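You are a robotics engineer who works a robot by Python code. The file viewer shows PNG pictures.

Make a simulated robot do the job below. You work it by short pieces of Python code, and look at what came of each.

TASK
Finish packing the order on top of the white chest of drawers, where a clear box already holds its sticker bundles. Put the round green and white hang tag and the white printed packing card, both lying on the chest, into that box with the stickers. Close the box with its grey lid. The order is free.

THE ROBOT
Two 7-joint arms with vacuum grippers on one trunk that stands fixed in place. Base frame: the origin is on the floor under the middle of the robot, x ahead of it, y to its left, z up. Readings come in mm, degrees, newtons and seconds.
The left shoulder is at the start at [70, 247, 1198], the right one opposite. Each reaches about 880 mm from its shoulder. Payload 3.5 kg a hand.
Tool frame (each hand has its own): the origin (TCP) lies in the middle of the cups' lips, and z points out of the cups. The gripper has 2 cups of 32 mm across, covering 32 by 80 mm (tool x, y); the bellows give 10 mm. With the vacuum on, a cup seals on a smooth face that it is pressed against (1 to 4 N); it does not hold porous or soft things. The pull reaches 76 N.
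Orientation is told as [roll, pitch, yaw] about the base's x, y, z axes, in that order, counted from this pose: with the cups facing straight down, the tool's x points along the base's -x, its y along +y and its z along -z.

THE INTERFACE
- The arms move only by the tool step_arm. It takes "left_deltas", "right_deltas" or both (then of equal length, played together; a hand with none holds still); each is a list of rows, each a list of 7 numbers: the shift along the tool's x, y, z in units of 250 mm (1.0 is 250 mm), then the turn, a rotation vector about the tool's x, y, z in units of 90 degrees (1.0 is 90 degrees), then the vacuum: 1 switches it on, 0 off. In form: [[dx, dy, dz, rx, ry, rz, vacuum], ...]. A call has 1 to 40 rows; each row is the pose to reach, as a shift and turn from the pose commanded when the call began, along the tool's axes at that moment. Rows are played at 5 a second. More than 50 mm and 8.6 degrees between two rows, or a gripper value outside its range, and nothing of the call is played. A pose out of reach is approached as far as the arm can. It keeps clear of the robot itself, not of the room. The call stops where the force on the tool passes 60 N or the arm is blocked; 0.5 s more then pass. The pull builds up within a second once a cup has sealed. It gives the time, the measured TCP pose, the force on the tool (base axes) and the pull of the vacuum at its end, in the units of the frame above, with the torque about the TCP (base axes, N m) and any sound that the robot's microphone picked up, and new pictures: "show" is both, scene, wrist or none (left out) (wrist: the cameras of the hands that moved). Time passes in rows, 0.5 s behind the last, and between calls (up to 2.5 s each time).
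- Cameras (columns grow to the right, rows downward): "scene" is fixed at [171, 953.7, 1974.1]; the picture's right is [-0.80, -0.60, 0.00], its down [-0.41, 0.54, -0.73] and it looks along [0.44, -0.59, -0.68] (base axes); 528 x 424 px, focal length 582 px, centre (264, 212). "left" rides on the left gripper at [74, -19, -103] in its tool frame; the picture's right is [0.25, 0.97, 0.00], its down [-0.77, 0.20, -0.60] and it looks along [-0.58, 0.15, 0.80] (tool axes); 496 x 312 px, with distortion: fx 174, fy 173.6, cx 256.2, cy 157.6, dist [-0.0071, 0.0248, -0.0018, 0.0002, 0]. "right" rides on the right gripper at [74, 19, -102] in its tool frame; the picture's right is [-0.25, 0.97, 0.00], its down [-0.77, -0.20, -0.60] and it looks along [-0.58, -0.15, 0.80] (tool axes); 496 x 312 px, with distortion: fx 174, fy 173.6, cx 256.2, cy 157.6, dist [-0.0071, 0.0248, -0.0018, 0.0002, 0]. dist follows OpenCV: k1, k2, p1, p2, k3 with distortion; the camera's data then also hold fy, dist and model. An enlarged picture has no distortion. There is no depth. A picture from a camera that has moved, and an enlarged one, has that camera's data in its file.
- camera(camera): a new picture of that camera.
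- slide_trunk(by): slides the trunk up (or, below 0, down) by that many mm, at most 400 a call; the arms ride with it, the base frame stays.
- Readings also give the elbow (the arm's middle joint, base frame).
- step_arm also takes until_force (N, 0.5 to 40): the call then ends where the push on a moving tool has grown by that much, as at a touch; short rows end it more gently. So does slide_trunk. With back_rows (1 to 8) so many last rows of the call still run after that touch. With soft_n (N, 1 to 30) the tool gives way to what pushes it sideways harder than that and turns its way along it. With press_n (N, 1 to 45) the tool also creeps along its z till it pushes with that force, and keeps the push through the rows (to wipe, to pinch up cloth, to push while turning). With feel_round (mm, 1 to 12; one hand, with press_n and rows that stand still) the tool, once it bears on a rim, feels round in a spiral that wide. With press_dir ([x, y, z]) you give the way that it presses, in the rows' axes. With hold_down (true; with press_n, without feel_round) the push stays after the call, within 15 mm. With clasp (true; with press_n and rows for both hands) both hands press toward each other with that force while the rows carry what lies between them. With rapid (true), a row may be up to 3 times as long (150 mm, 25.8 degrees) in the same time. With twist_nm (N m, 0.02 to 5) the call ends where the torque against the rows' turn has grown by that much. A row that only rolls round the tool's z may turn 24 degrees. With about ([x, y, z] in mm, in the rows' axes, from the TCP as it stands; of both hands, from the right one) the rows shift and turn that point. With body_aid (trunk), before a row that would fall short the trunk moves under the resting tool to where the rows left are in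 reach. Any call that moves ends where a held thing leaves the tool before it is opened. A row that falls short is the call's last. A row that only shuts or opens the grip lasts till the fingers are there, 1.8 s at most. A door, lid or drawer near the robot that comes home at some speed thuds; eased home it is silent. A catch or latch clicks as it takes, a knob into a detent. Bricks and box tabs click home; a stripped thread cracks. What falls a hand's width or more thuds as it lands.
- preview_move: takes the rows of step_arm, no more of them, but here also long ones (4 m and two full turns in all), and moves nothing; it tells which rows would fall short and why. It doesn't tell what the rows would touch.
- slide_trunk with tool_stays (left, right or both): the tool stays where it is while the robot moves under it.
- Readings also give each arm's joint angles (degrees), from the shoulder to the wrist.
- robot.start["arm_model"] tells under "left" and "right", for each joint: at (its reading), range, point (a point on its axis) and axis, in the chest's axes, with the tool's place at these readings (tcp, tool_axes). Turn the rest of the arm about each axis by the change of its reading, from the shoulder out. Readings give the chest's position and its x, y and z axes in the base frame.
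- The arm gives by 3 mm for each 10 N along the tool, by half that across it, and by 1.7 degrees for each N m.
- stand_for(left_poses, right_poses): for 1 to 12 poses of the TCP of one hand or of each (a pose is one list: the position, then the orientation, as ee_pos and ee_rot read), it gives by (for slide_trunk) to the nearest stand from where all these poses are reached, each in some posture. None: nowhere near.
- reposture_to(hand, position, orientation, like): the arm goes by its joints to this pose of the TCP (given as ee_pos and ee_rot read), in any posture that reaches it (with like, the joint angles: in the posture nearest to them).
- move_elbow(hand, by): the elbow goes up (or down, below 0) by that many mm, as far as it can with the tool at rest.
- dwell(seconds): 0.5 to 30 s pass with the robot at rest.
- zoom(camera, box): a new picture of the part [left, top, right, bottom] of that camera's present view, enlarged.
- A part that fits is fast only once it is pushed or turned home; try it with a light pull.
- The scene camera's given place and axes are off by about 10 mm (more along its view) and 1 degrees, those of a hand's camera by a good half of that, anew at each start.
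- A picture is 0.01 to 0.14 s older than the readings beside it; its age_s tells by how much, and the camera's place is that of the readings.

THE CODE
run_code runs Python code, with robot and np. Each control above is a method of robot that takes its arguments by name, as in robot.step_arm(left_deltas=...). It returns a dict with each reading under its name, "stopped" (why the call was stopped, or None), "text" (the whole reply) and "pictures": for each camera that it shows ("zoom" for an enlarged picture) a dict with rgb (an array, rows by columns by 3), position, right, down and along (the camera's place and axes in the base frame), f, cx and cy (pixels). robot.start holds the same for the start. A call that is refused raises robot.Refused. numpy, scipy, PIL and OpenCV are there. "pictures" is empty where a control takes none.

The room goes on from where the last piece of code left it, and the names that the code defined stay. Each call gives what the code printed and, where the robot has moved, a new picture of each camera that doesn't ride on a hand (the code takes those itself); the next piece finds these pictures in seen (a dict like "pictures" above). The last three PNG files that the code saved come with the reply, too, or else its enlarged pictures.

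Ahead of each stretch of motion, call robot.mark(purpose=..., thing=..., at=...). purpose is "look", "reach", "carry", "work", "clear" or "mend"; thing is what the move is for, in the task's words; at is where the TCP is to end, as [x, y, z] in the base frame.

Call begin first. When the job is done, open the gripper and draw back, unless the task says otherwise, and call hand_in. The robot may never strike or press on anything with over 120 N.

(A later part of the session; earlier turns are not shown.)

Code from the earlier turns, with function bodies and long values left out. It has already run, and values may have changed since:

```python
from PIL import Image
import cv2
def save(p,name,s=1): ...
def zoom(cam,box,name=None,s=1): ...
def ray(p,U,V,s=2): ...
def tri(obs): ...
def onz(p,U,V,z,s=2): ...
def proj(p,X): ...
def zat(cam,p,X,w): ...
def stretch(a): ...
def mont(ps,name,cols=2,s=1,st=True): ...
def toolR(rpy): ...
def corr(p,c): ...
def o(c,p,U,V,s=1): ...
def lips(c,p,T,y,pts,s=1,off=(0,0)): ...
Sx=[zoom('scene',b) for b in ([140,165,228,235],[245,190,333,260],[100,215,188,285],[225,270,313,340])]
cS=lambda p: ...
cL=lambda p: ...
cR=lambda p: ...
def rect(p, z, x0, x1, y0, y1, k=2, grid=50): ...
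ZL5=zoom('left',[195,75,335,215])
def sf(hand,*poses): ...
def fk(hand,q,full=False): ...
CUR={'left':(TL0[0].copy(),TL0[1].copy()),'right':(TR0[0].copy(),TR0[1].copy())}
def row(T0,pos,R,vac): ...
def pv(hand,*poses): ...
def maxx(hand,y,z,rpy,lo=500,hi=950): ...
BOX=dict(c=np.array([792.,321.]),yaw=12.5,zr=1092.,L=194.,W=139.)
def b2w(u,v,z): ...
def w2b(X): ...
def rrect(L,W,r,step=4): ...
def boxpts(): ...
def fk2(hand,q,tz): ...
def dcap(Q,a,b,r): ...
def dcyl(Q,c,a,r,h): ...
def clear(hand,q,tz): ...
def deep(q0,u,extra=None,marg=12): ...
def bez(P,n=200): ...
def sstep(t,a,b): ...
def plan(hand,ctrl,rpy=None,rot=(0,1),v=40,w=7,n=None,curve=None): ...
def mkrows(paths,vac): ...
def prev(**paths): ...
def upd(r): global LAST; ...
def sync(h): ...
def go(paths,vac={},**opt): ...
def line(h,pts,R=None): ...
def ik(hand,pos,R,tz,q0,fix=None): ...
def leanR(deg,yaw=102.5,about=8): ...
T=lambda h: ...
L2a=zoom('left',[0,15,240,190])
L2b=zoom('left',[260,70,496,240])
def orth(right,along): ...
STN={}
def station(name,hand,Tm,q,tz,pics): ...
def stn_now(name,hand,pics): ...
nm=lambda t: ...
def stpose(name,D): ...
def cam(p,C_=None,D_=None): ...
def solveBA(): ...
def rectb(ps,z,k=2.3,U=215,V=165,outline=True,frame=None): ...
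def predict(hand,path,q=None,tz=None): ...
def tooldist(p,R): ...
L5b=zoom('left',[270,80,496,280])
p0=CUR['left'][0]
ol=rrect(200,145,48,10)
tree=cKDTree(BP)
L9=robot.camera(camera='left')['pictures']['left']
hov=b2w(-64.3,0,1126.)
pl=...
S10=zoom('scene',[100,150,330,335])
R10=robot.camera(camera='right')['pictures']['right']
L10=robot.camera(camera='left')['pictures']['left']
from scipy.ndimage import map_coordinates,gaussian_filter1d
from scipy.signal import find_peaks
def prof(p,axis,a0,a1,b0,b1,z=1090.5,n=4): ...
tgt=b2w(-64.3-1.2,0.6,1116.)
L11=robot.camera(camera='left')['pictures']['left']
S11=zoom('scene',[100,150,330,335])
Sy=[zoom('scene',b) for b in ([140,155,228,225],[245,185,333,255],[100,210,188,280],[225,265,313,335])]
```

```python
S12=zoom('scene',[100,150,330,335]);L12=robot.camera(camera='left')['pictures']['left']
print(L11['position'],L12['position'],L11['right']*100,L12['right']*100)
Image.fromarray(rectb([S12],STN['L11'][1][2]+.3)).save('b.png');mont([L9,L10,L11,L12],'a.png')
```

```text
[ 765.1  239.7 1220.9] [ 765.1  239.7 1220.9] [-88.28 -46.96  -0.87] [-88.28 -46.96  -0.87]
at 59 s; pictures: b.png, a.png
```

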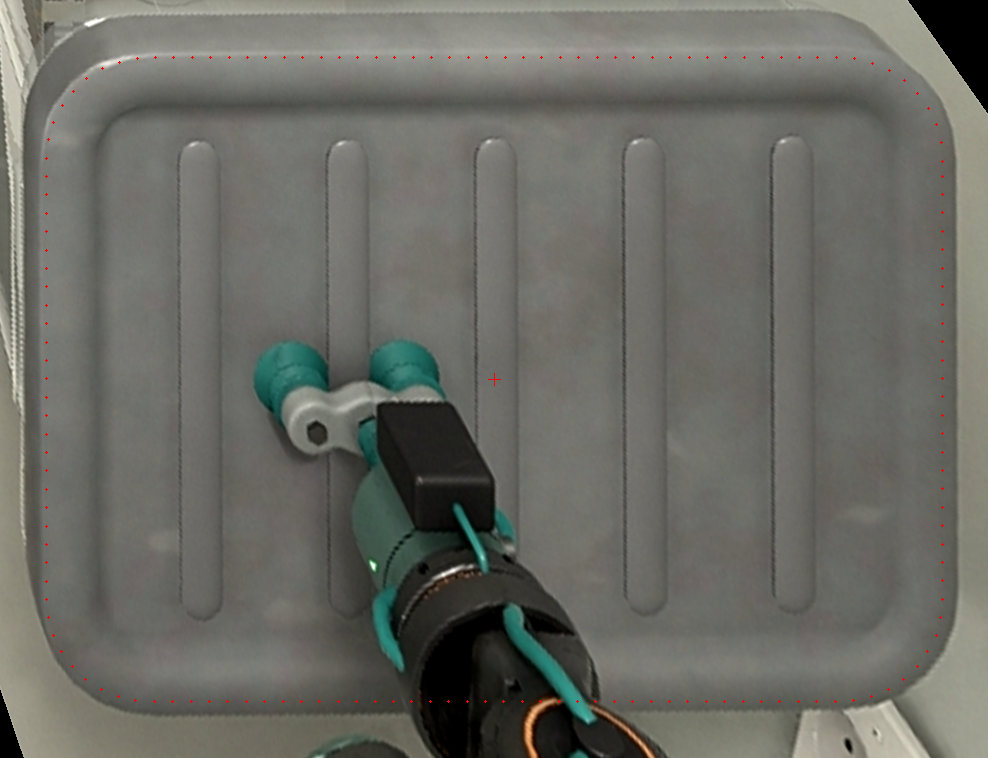

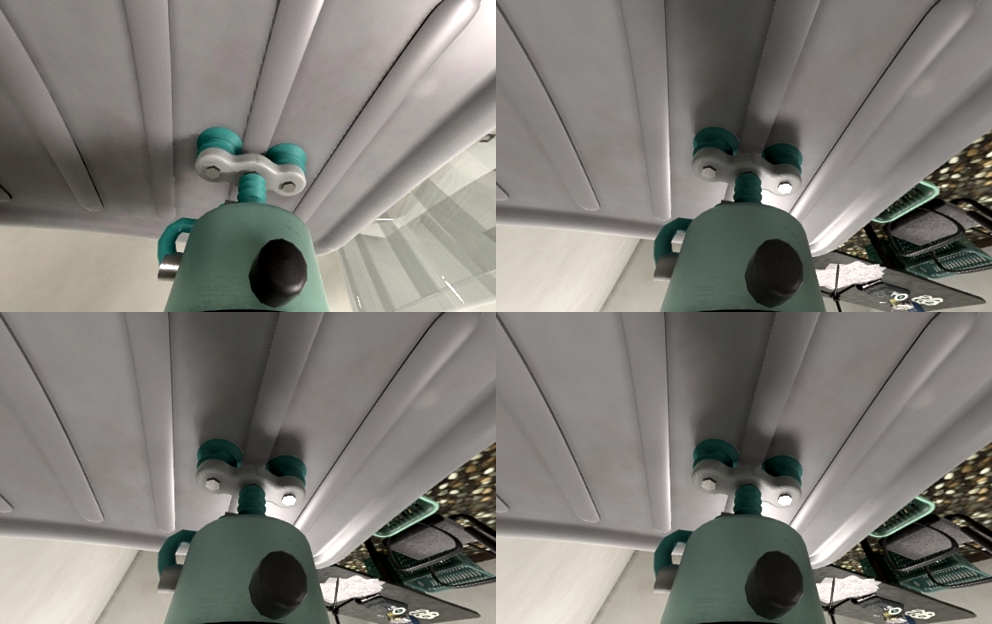

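```python
Rs=leanR(0.2,103.05,12.9)
pl=[(b2w(-64.8,-.2,1115.),leanR(.25,103.28,12.9))]+[(b2w(-64.8,0,float(z)),Rs) for z in np.arange(1113.5,1083,-2.5)]
r=go(dict(left=pl),until_force=5)
def look(tag):
    global Sy
    Lx=robot.camera(camera='left')['pictures']['left'];stn_now(tag,'left',[Lx]);print(w2b(STN[tag][1]))
    S=zoom('scene',[100,150,330,335]);Sy=[zoom('scene',b) for b in ([140,165,228,235],[245,190,333,260],[100,215,188,285],[225,270,313,340])]
    mont(Sy,'a.png');Image.fromarray(rectb([S],STN[tag][1][2]+.3)).save('b.png');return S,Lx
S13,L13=look('L13')
```

```text
time_s: 62.0
left_ee_pos: [727.0, 307.4, 1095.7]
left_ee_rot: [-0.7, 0.1, 102.8]
left_wrist_force: [0.0, -1.1, -1.9]
left_torque: [-0.02, 0.0, 0.01]
left_pull: 75.4
left_joint angles: [114.3, 5.1, 0.6, 46.7, 6.7, -66.7, 92.3]
left_elbow: [406.0, 278.8, 1385.6]
right_ee_pos: [458.5, -329.5, 1148.0]
right_ee_rot: [-0.1, 0.0, -0.2]
right_wrist_force: [0.0, 1.1, -0.2]
right_torque: [-0.01, 0.0, 0.03]
right_pull: 0.0
right_joint angles: [155.2, 30.9, 17.7, 118.0, 44.1, -34.6, -23.8]
right_elbow: [226.9, -420.8, 1536.6]
left joints allow a turn about the tool's z of: [320.0, -120.0]
trunk travel left (down, up): [-762.0, 78.0]
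chest position: [-1.0, 0.7, 1267.1]
chest axes: [[1.0, 0.0, -0.0001], [0.0, 1.0, 0.0002], [0.0001, -0.0002, 1.0]]
stopped in row 12 (left hand): the force on the tool changed by as much as was asked; the commanded pose now lies on the row's line, as far along as the tool got
synced left
[ -65.29   -0.05 1095.97]
at 62 s; pictures: scene, a.png, b.png
```

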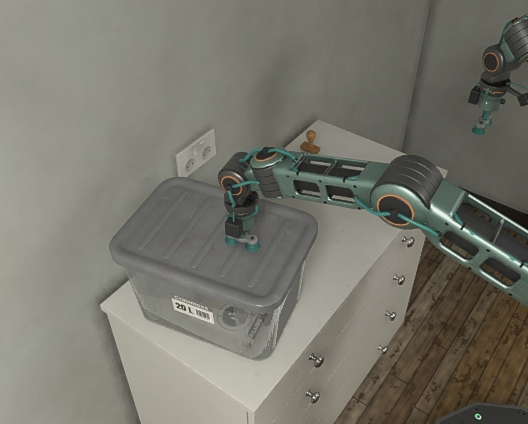

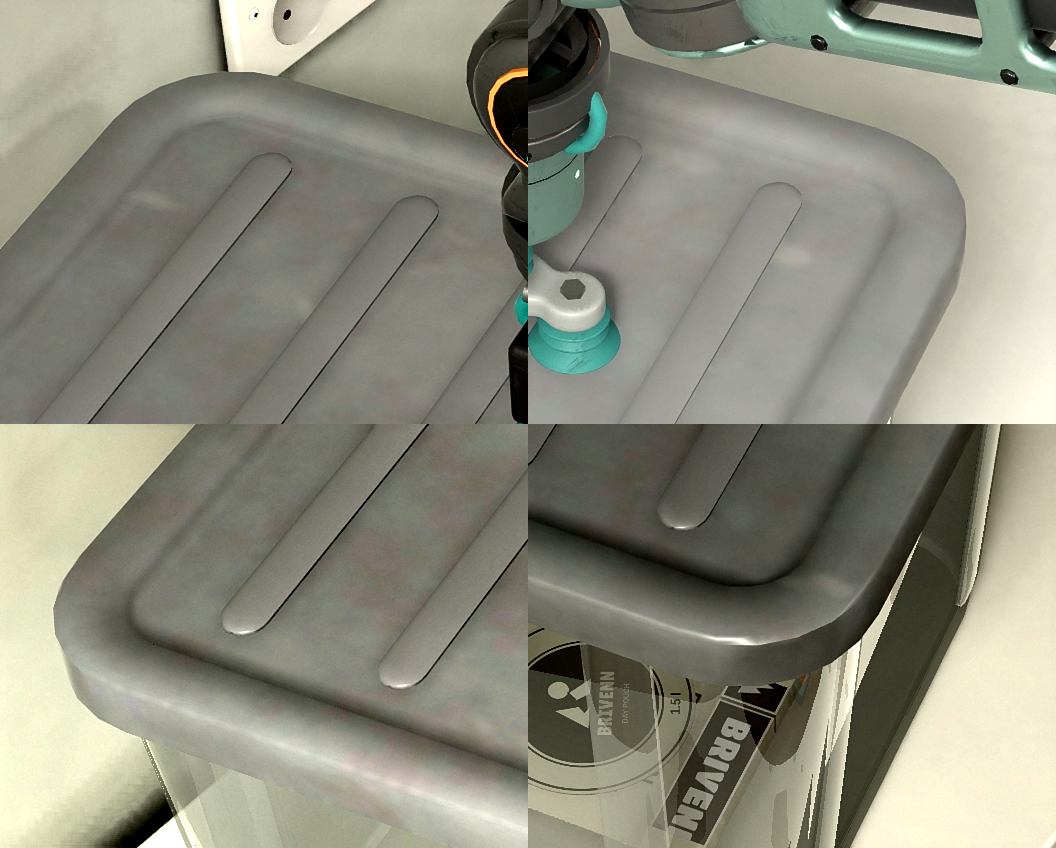

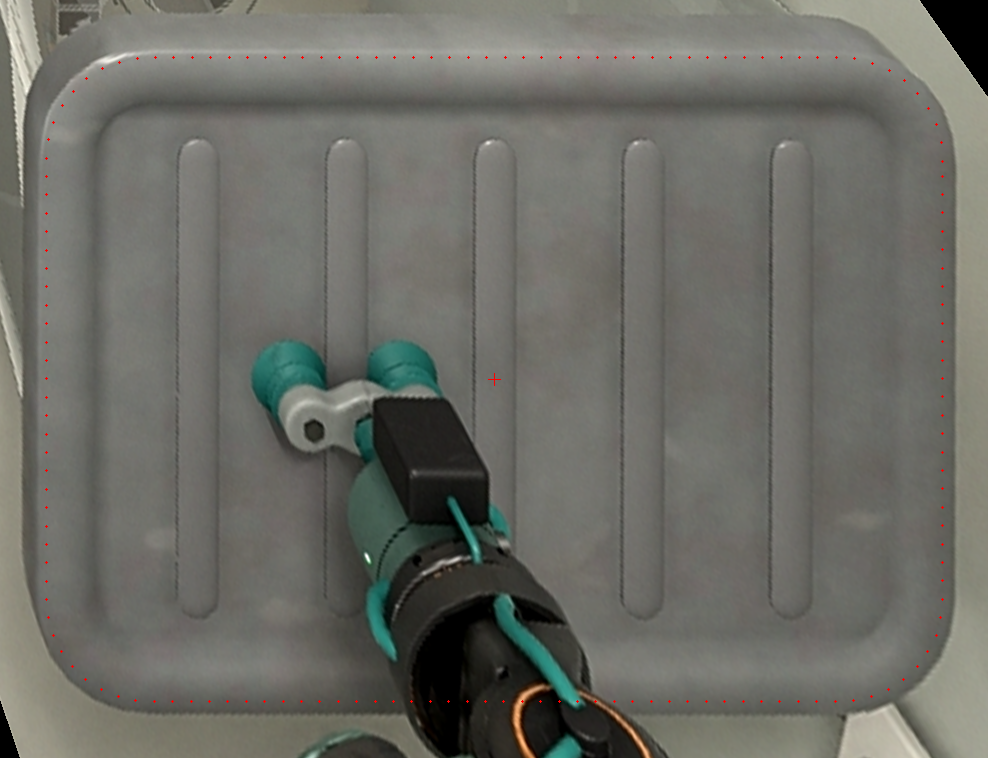

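```python
robot.mark(purpose='work',thing='press the grey lid home',at=[float(v) for v in CUR['left'][0]])
r=robot.step_arm(left_deltas=[[0,0,0,0,0,0,1]]*9,press_n=30);upd(r);sync('left')
S14,L14=look('L14')
```

```text
time_s: 64.1
left_ee_pos: [728.9, 307.8, 1092.3]
left_ee_rot: [-0.9, 0.2, 102.9]
left_wrist_force: [5.1, 2.5, 23.8]
left_mean force: [3.86, 2.18, 20.51]
left_torque: [-0.08, 0.04, 0.0]
left_pull: 75.9
left_joint angles: [113.0, 5.2, 0.7, 45.0, 6.8, -67.0, 92.1]
left_elbow: [410.2, 276.0, 1377.2]
right_ee_pos: [456.4, -331.8, 1150.5]
right_ee_rot: [0.0, -0.2, -0.2]
right_wrist_force: [0.0, 0.6, 0.7]
right_mean force: [-0.04, 0.05, 0.17]
right_torque: [0.03, 0.02, 0.01]
right_pull: 0.0
right_joint angles: [155.2, 30.9, 17.7, 118.0, 44.1, -34.6, -23.7]
right_elbow: [228.3, -421.8, 1535.4]
left joints allow a turn about the tool's z of: [320.0, -120.0]
trunk travel left (down, up): [-762.0, 78.0]
chest position: [-3.4, -1.0, 1265.7]
chest axes: [[1.0, 0.0, 0.0025], [0.0, 1.0, 0.0013], [-0.0025, -0.0013, 1.0]]
[ -63.09    0.04 1091.34]
at 64 s; pictures: scene, a.png, b.png
```

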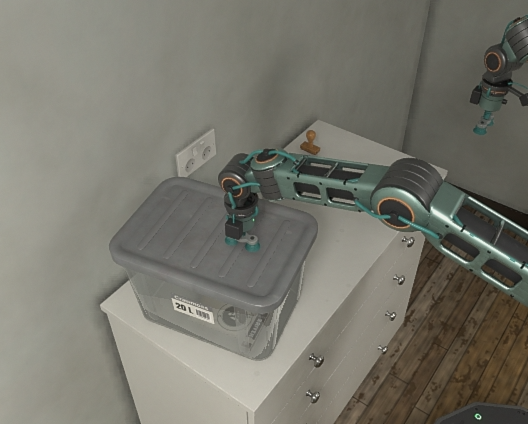

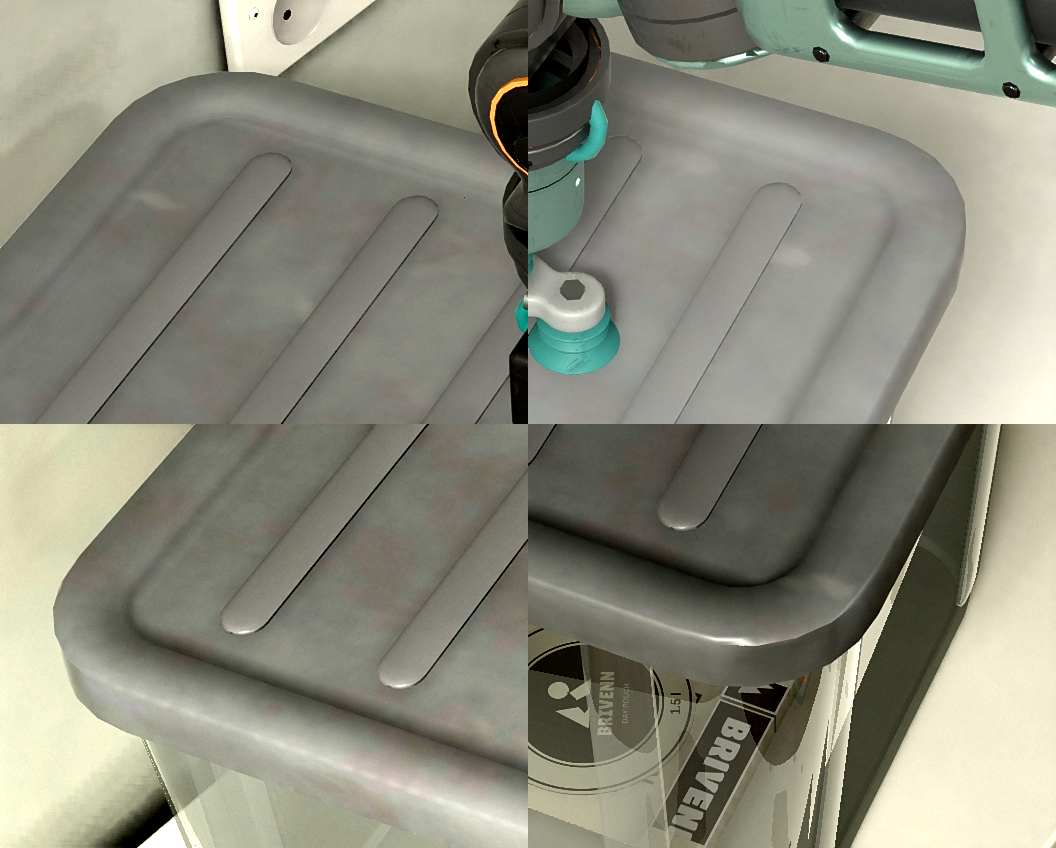

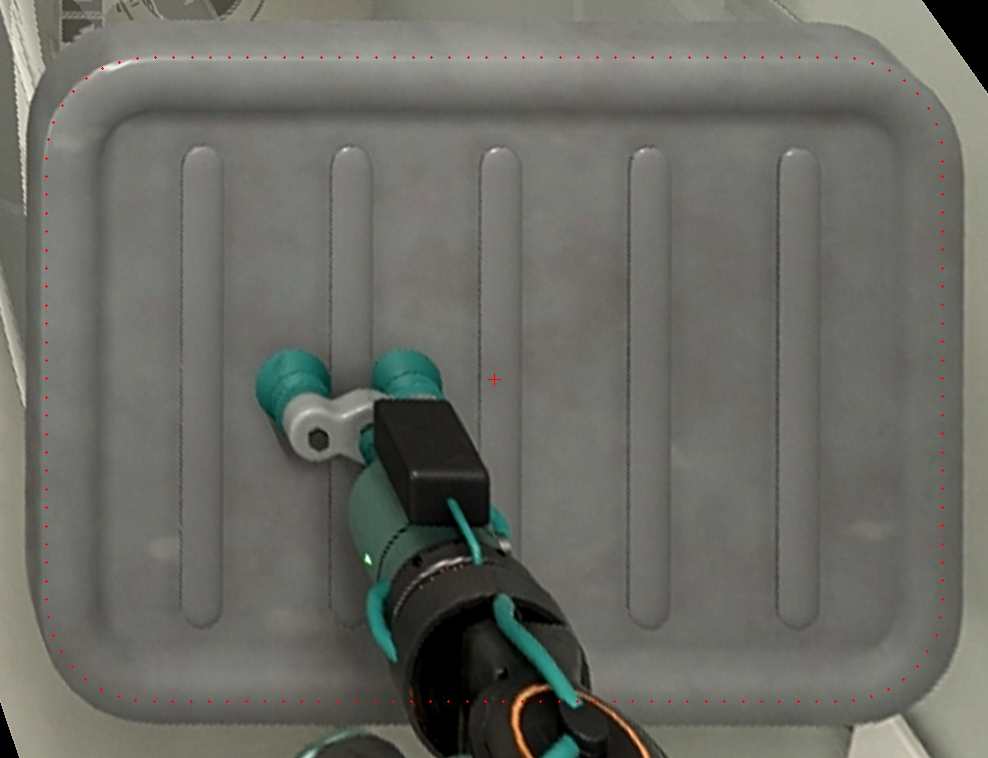

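```python
r=robot.step_arm(left_deltas=[[0,0,0,0,0,0,1]]*9,press_n=45);upd(r);sync('left')
S15,L15=look('L15')
def shift(a,b,box):
    l,t,r_,b_=box;f=lambda p:np.asarray(p['rgb'],np.float32).mean(2)[t:b_,l:r_]
    return np.round(cv2.phaseCorrelate(f(a),f(b),cv2.createHanningWindow((r_-l,b_-t),cv2.CV_32F))[0],2)
print(shift(S13,S15,(10,50,250,300)),shift(S13,S15,(150,320,280,410)))
```

```text
time_s: 66.4
left_ee_pos: [728.2, 306.4, 1085.6]
left_ee_rot: [-1.1, 0.1, 103.0]
left_wrist_force: [4.4, 5.0, 38.9]
left_mean force: [5.84, 4.15, 37.07]
left_torque: [-0.12, 0.31, -0.05]
left_pull: 75.8
left_joint angles: [111.8, 5.2, 0.9, 44.1, 6.9, -66.8, 92.0]
left_elbow: [412.5, 278.9, 1371.4]
right_ee_pos: [455.0, -331.7, 1150.8]
right_ee_rot: [0.0, -0.3, -0.2]
right_wrist_force: [0.3, -0.3, 0.2]
right_mean force: [-0.1, -0.02, 0.01]
right_torque: [-0.02, -0.03, -0.01]
right_pull: 0.0
right_joint angles: [155.2, 30.9, 17.7, 118.0, 44.1, -34.6, -23.7]
right_elbow: [225.6, -425.4, 1536.4]
left joints allow a turn about the tool's z of: [320.0, -120.0]
trunk travel left (down, up): [-762.0, 78.0]
chest position: [-5.5, -2.0, 1265.7]
chest axes: [[1.0, 0.0, 0.0042], [0.0, 1.0, 0.0017], [-0.0042, -0.0017, 1.0]]
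[ -63.23   -0.52 1083.85]
[-0.03  0.02] [0.64 0.15]
at 66 s; pictures: scene, a.png, b.png
```

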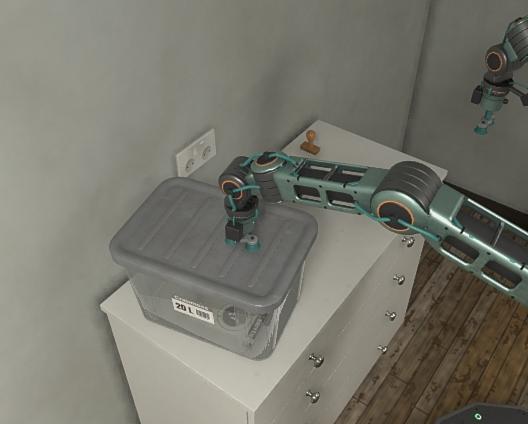

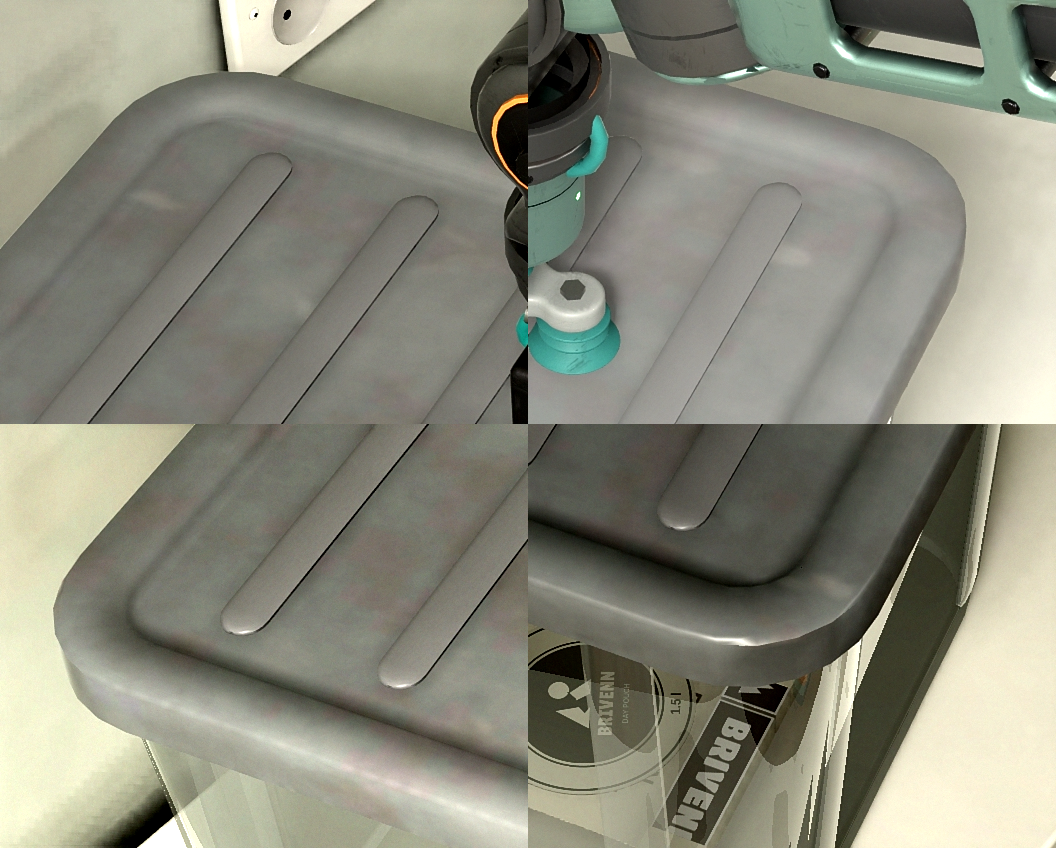

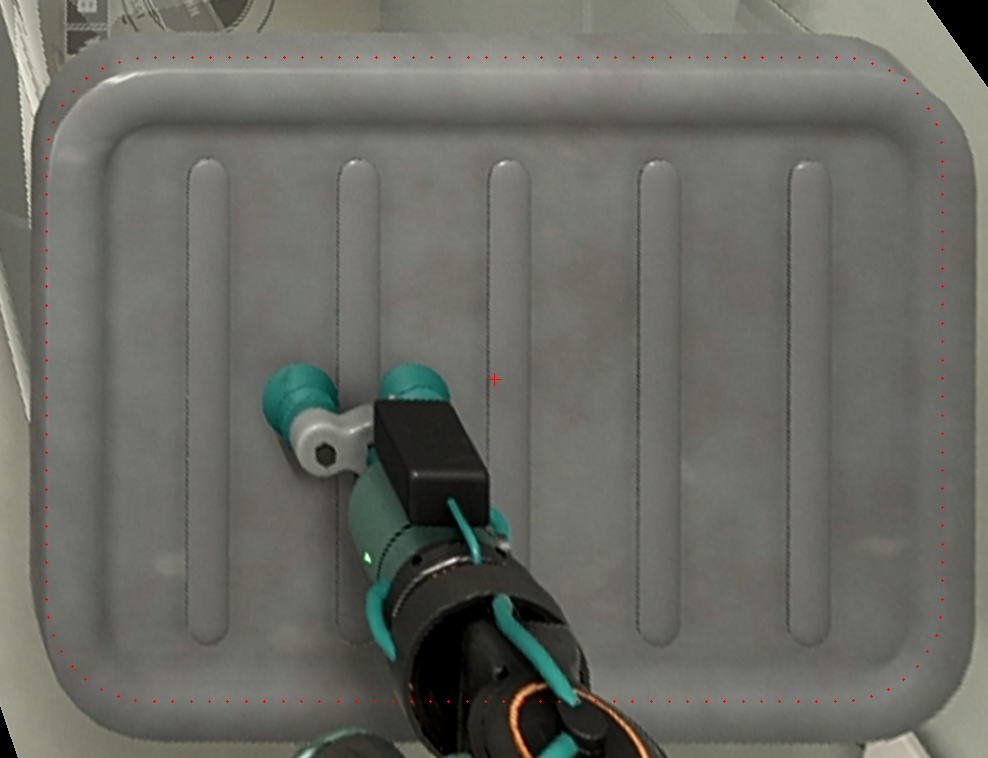

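```python
robot.mark(purpose='work',thing='check the grey lid with a light pull',at=[728,307,1099])
r=robot.step_arm(left_deltas=[[0,0,-d/250,0,0,0,1] for d in (3,7,11,14)]);upd(r);sync('left')
```

```text
time_s: 67.4
left_ee_pos: [728.0, 306.9, 1083.1]
left_ee_rot: [-1.1, 0.1, 103.0]
left_wrist_force: [-1.7, 2.0, 13.7]
left_torque: [-0.06, -0.09, 0.0]
left_pull: 75.7
left_joint angles: [112.7, 5.2, 0.9, 45.6, 7.1, -66.0, 91.9]
left_elbow: [409.6, 278.4, 1376.4]
right_ee_pos: [456.0, -331.0, 1148.4]
right_ee_rot: [0.0, 0.0, -0.1]
right_wrist_force: [0.1, -0.2, -0.3]
right_torque: [0.01, 0.03, 0.01]
right_pull: 0.1
right_joint angles: [155.3, 30.9, 17.7, 117.9, 44.1, -34.7, -23.8]
right_elbow: [225.6, -425.4, 1536.4]
left joints allow a turn about the tool's z of: [320.0, -120.0]
trunk travel left (down, up): [-762.0, 78.0]
chest position: [-1.2, -1.2, 1265.7]
chest axes: [[1.0, 0.0, 0.0016], [0.0, 1.0, 0.0007], [-0.0016, -0.0007, 1.0]]
at 67 s; pictures: scene
```

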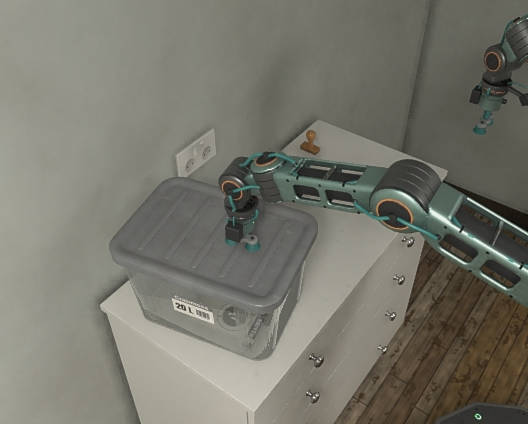

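```python
r=robot.step_arm(left_deltas=[[0,0,-d/250,0,0,0,1] for d in (4,8,11,14,17,19,21,21,21,21)]);upd(r);sync('left')
S16,L16=look('L16');print(shift(S13,S16,(10,50,250,300)),shift(S13,S16,(150,320,280,410)))
```

```text
time_s: 69.4
left_ee_pos: [727.9, 307.4, 1096.0]
left_ee_rot: [-0.2, 0.1, 102.9]
left_wrist_force: [0.8, 0.1, -3.2]
left_mean force: [0.05, -0.14, -2.41]
left_torque: [-0.02, 0.21, -0.01]
left_pull: 74.8
left_joint angles: [114.0, 5.2, 0.9, 45.8, 7.4, -67.6, 91.6]
left_elbow: [410.0, 277.4, 1382.3]
right_ee_pos: [458.3, -329.9, 1148.1]
right_ee_rot: [-0.1, 0.1, -0.1]
right_wrist_force: [0.5, 0.5, -0.5]
right_mean force: [0.1, 0.19, -0.19]
right_torque: [-0.02, 0.0, 0.03]
right_pull: 0.0
right_joint angles: [155.3, 30.9, 17.7, 117.9, 44.1, -34.6, -23.8]
right_elbow: [225.6, -425.4, 1536.4]
left joints allow a turn about the tool's z of: [320.0, -120.0]
trunk travel left (down, up): [-762.0, 78.0]
chest position: [0.8, 0.2, 1266.5]
chest axes: [[1.0, 0.0001, -0.0002], [-0.0001, 1.0, 0.0002], [0.0002, -0.0002, 1.0]]
[ -64.99    0.02 1096.18]
[-0.82 -5.58] [0.45 0.07]
at 69 s; pictures: scene, a.png, b.png
```

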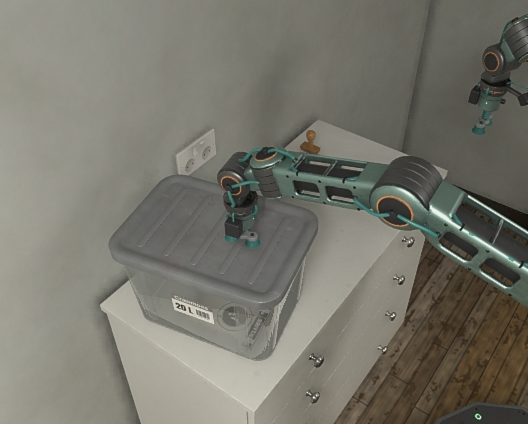

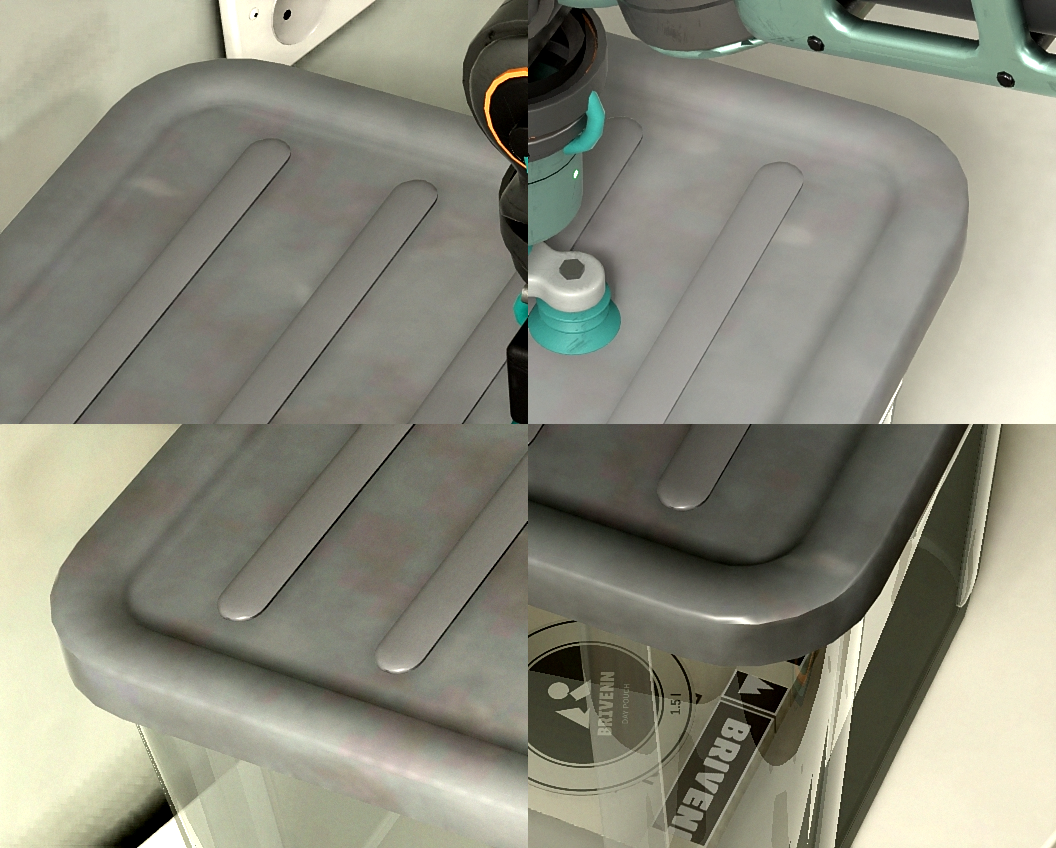

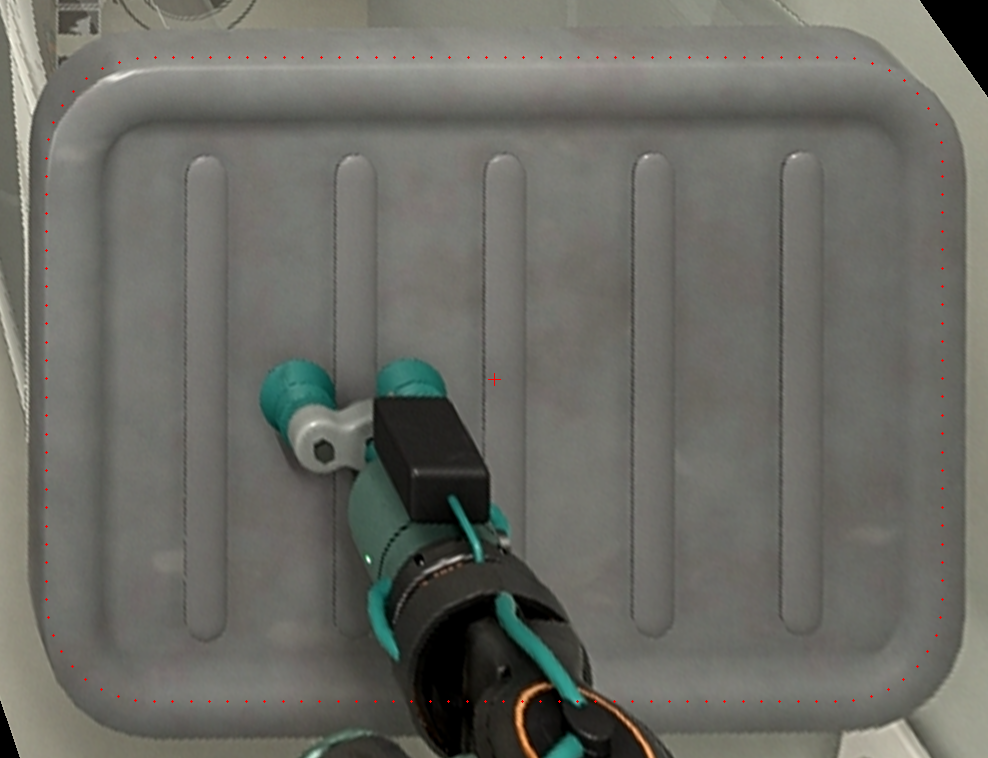

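```python
robot.mark(purpose='work',thing='seat the grey lid again and press it home',at=[728,307,1085])
ds=(4,9,13,14,12,8,4,0,-3,-6,-8,-10,-12,-14,-16,-18)
r=robot.step_arm(left_deltas=[[0,0,-d/250,0,0,0,1] for d in ds],until_force=6);upd(r);sync('left')
S17=zoom('scene',[100,150,330,335]);print(shift(S13,S17,(10,50,250,300)),shift(S13,S17,(340,130,510,330)),shift(S13,S17,(150,320,280,410)))
Image.fromarray(rectb([S17],1096.3)).save('b.png')
```

```text
time_s: 72.8
left_ee_pos: [729.3, 307.3, 1088.1]
left_ee_rot: [-1.0, 0.1, 102.9]
left_wrist_force: [0.0, 0.8, -1.5]
left_torque: [0.04, 0.04, -0.01]
left_pull: 75.4
left_joint angles: [113.6, 5.2, 1.3, 46.5, 8.0, -65.8, 91.3]
left_elbow: [409.4, 279.0, 1380.5]
right_ee_pos: [458.1, -330.0, 1147.8]
right_ee_rot: [-0.1, 0.1, -0.1]
right_wrist_force: [-0.3, -0.7, -0.3]
right_torque: [-0.01, 0.01, -0.01]
right_pull: 0.0
right_joint angles: [155.2, 30.9, 17.7, 118.0, 44.1, -34.6, -23.8]
right_elbow: [225.6, -425.4, 1536.4]
left joints allow a turn about the tool's z of: [320.0, -120.0]
trunk travel left (down, up): [-762.0, 78.0]
chest position: [0.6, 0.2, 1266.4]
chest axes: [[1.0, 0.0, -0.0001], [0.0, 1.0, 0.0003], [0.0001, -0.0003, 1.0]]
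stopped in row 15 (left hand): the force on the tool changed by as much as was asked; the commanded pose now lies on the row's line, as far along as the tool got
[-0.57 -0.14] [-0.63 -0.27] [ 0.25 -0.  ]
at 73 s; pictures: scene, b.png
```

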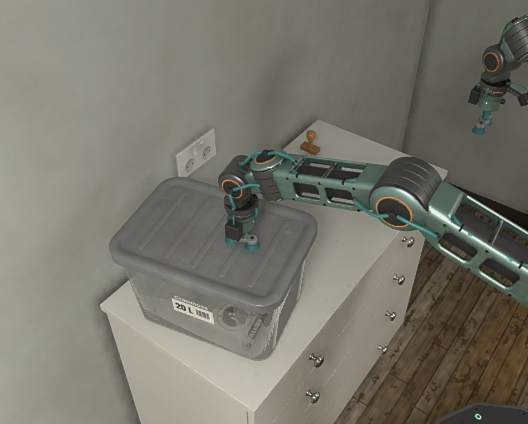

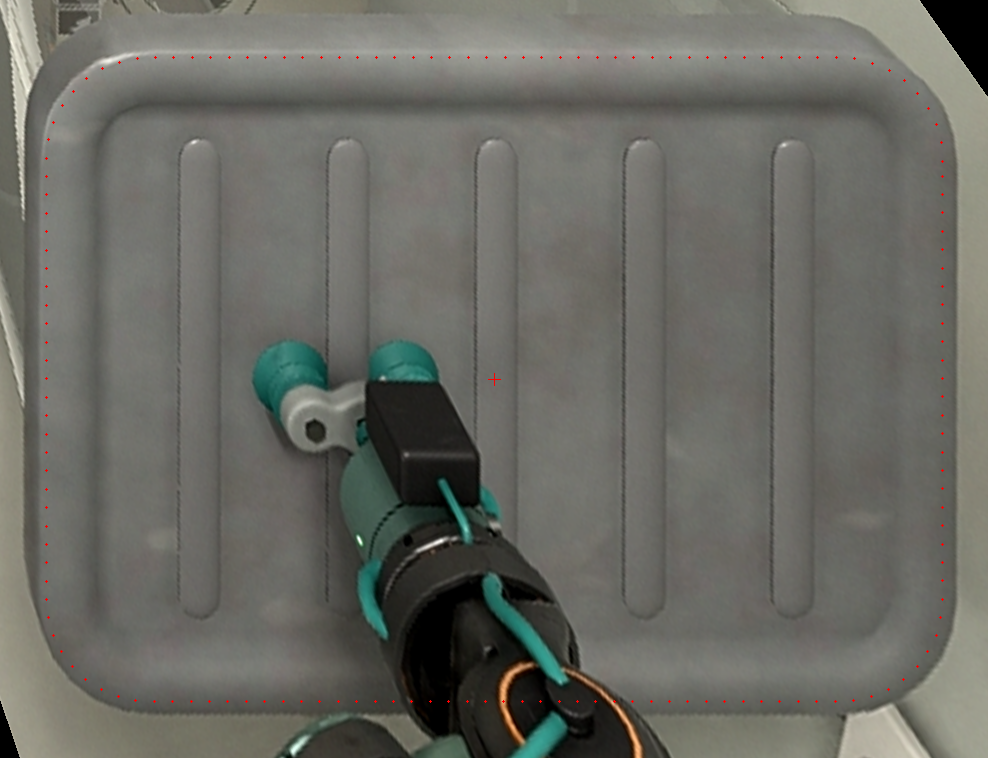

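```python
r=robot.step_arm(left_deltas=[[0,0,0,0,0,0,1]]*14,press_n=45);upd(r);sync('left')
S18=zoom('scene',[100,150,330,335],'a.png',2);print(shift(S17,S18,(10,50,250,300)),shift(S17,S18,(340,130,510,330)),shift(S17,S18,(150,320,280,410)))
```

```text
time_s: 75.8
left_ee_pos: [728.6, 306.8, 1083.8]
left_ee_rot: [-1.2, 0.3, 102.9]
left_wrist_force: [8.8, 4.3, 42.5]
left_mean force: [6.47, 3.68, 33.49]
left_torque: [-0.03, 0.44, -0.01]
left_pull: 75.3
left_joint angles: [111.8, 5.4, 1.5, 44.3, 8.0, -66.3, 91.1]
left_elbow: [414.4, 279.7, 1371.0]
right_ee_pos: [454.0, -332.5, 1150.3]
right_ee_rot: [0.0, -0.2, -0.1]
right_wrist_force: [0.2, -0.4, -0.1]
right_mean force: [-0.07, -0.21, -0.07]
right_torque: [-0.03, -0.01, 0.03]
right_pull: 0.1
right_joint angles: [155.2, 30.9, 17.7, 118.0, 44.1, -34.5, -23.7]
right_elbow: [225.6, -425.4, 1536.4]
left joints allow a turn about the tool's z of: [320.0, -120.0]
trunk travel left (down, up): [-762.0, 78.0]
chest position: [-5.1, -2.3, 1265.3]
chest axes: [[1.0, 0.0, 0.0041], [0.0, 1.0, 0.002], [-0.0041, -0.002, 1.0]]
[ 0.72 -0.02] [0.7  0.09] [0.65 0.13]
at 76 s; pictures: scene, a.png
```

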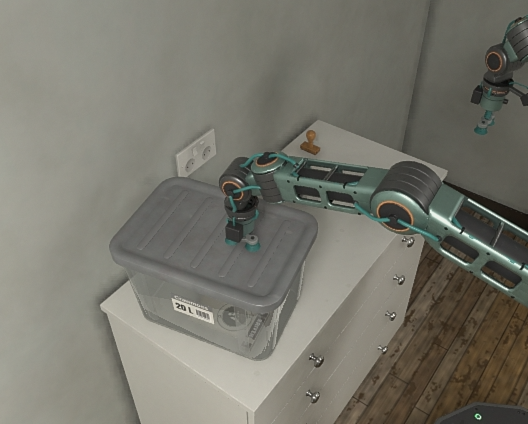

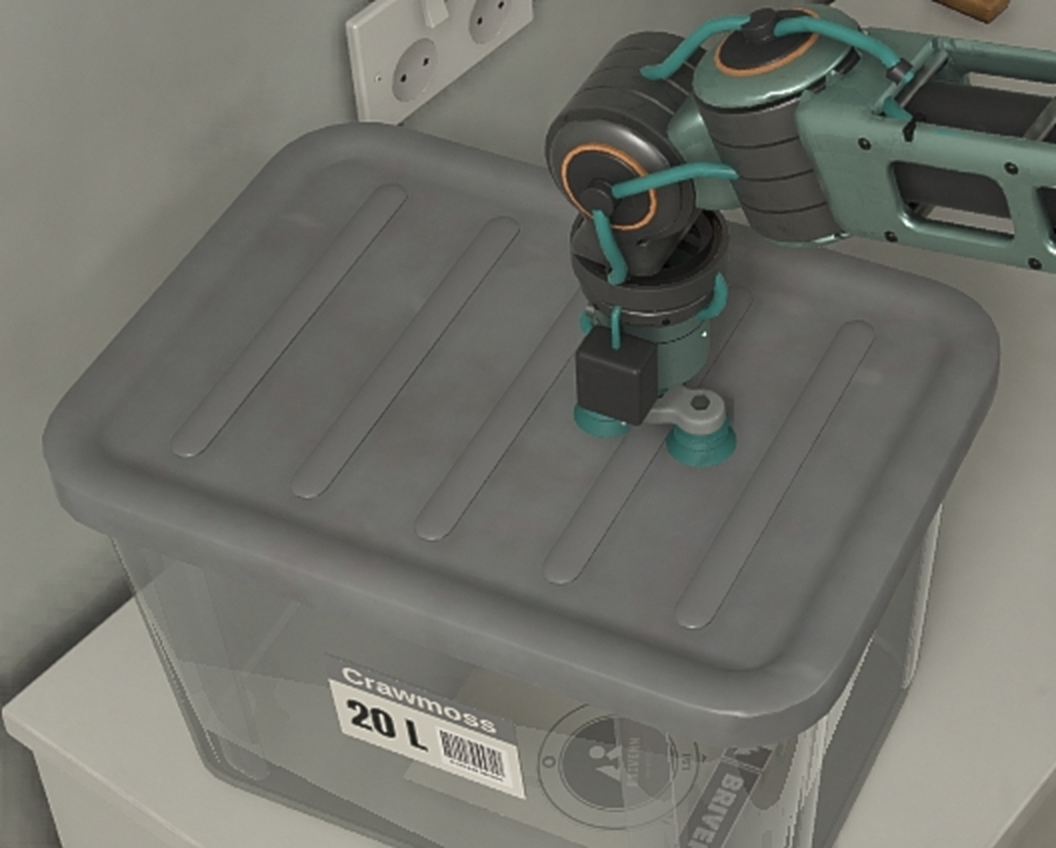

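```python
robot.mark(purpose='clear',thing='grey lid',at=[570,285,1220])
CUR['left']=(CUR['left'][0]-[0,0,22],toolR([-.6,.1,102.9]));p0,Rr=CUR['left']
curve=bez([p0+[0,0,16],p0+[0,0,130],[660,297,1215],[570,285,1220]])
pl=line('left',[p0+[0,0,d] for d in (2,6,11,16)])+plan('left',None,curve=curve,v=30)
r=go(dict(left=pl),vac=dict(left=0))
S19=zoom('scene',[100,150,330,335]);print(shift(S18,S19,(10,50,250,300)),shift(S18,S19,(150,320,280,410)))
Image.fromarray(rectb([S19],1096.3)).save('b.png');zoom('scene',[90,105,450,395],'a.png',2)
save(robot.camera(camera='left')['pictures']['left'],'c.png',2)
```

```text
time_s: 79.4
left_ee_pos: [570.2, 285.4, 1216.9]
left_ee_rot: [-0.5, 0.0, 103.0]
left_wrist_force: [0.0, -0.1, -0.9]
left_torque: [0.02, -0.01, -0.07]
left_pull: 0.0
left_joint angles: [150.4, 6.0, 2.6, 93.1, 11.9, -56.3, 92.2]
left_elbow: [269.8, 282.4, 1559.4]
right_ee_pos: [459.0, -329.8, 1149.8]
right_ee_rot: [-0.1, 0.1, -0.1]
right_wrist_force: [-0.1, 0.1, 0.6]
right_torque: [0.04, 0.0, -0.02]
right_pull: 0.0
right_joint angles: [155.2, 30.9, 17.7, 117.9, 44.1, -34.6, -23.8]
right_elbow: [225.6, -425.4, 1536.4]
left joints allow a turn about the tool's z of: [260.0, -110.0]
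trunk travel left (down, up): [-762.0, 78.0]
chest position: [0.4, 0.3, 1267.3]
chest axes: [[1.0, 0.0, -0.0002], [0.0, 1.0, 0.0001], [0.0002, -0.0001, 1.0]]
synced left
[0.1  0.01] [0.53 0.02]
at 79 s; pictures: scene, b.png, a.png, c.png
```

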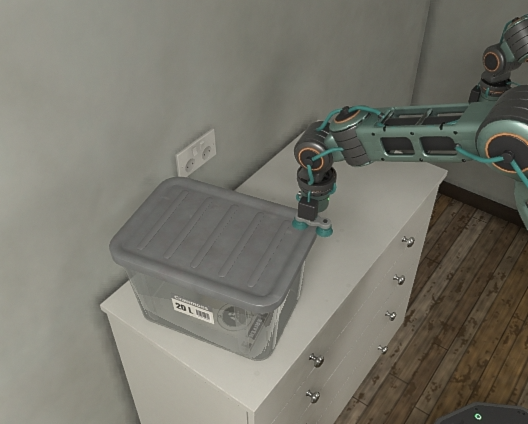

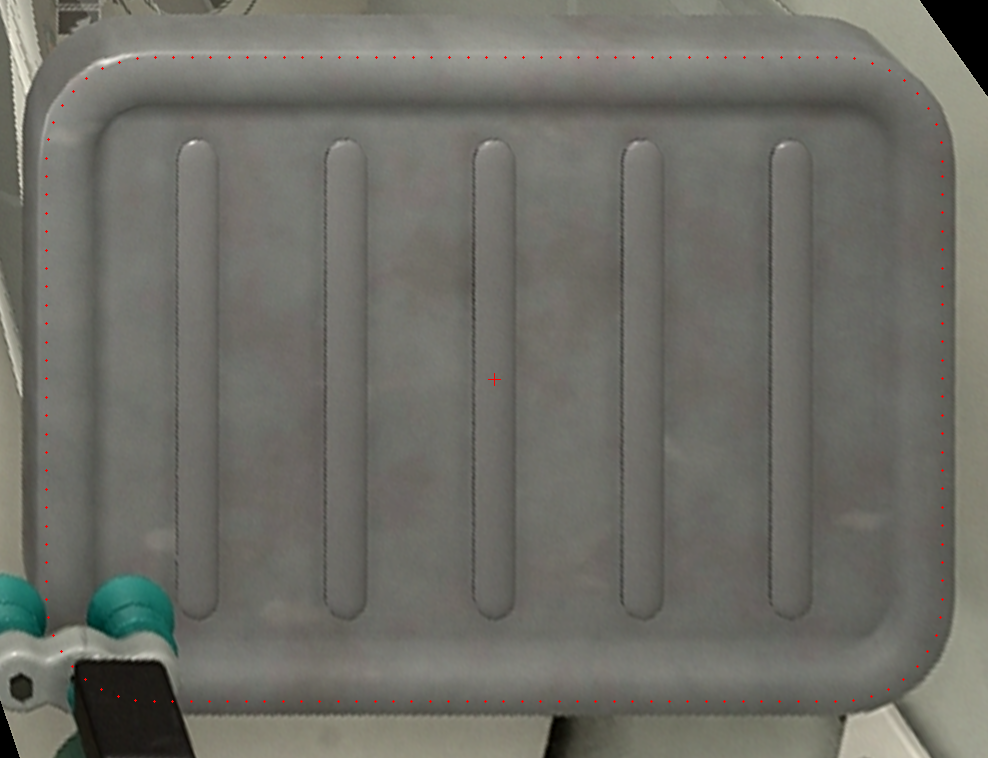

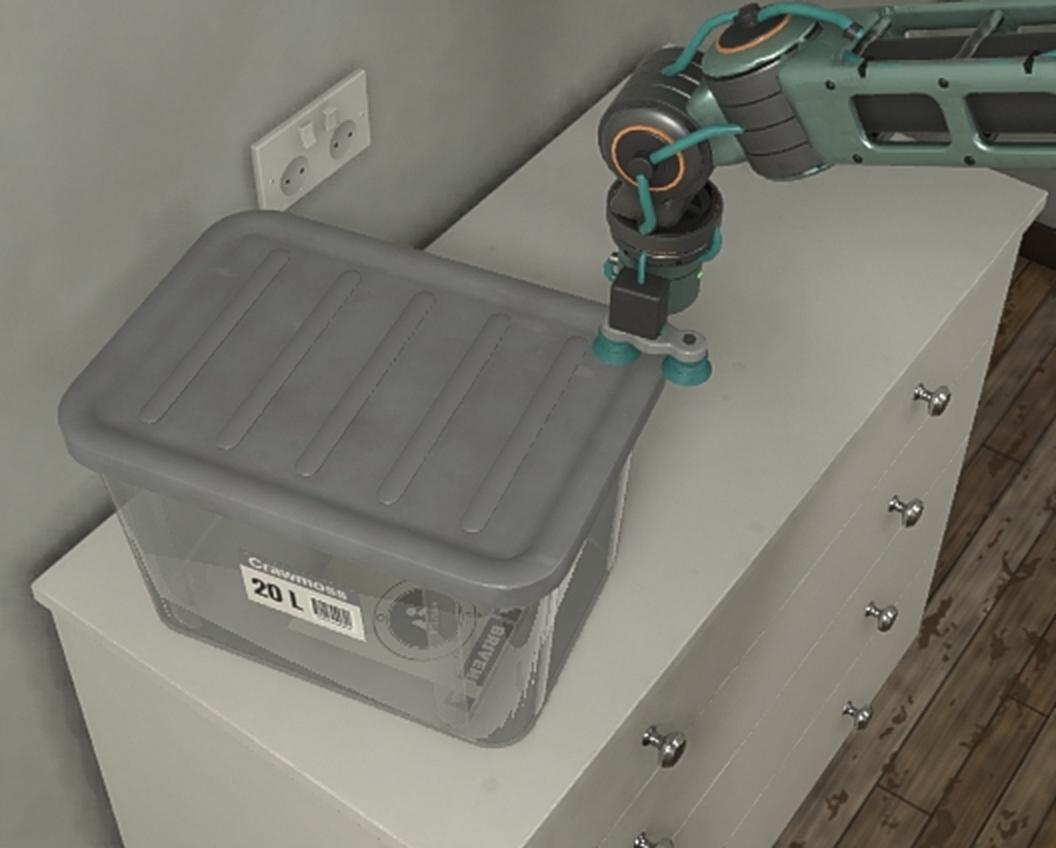

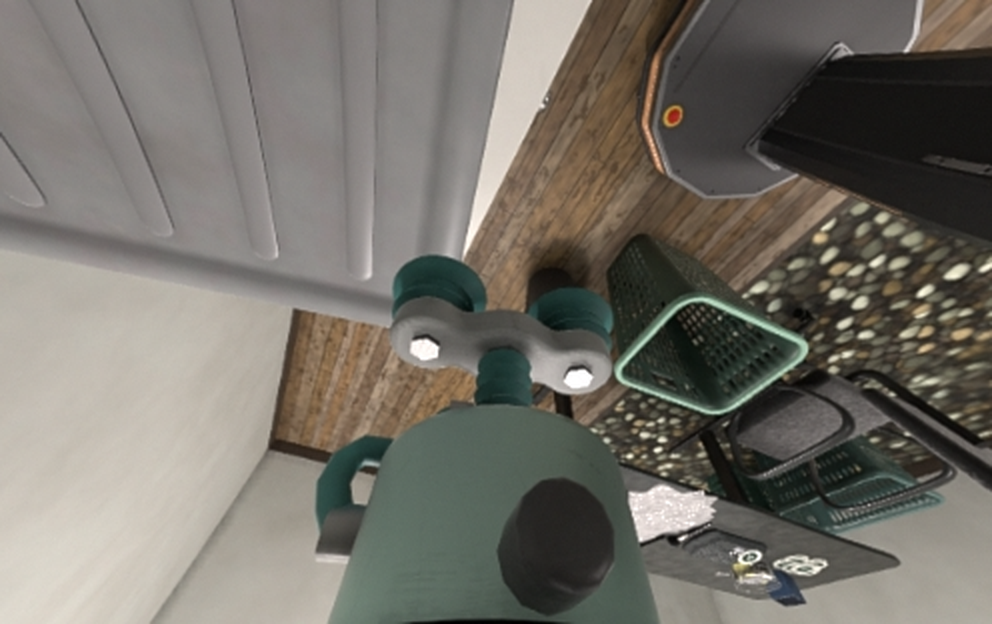

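Request:
hand_in()

```text
Handed in.
```

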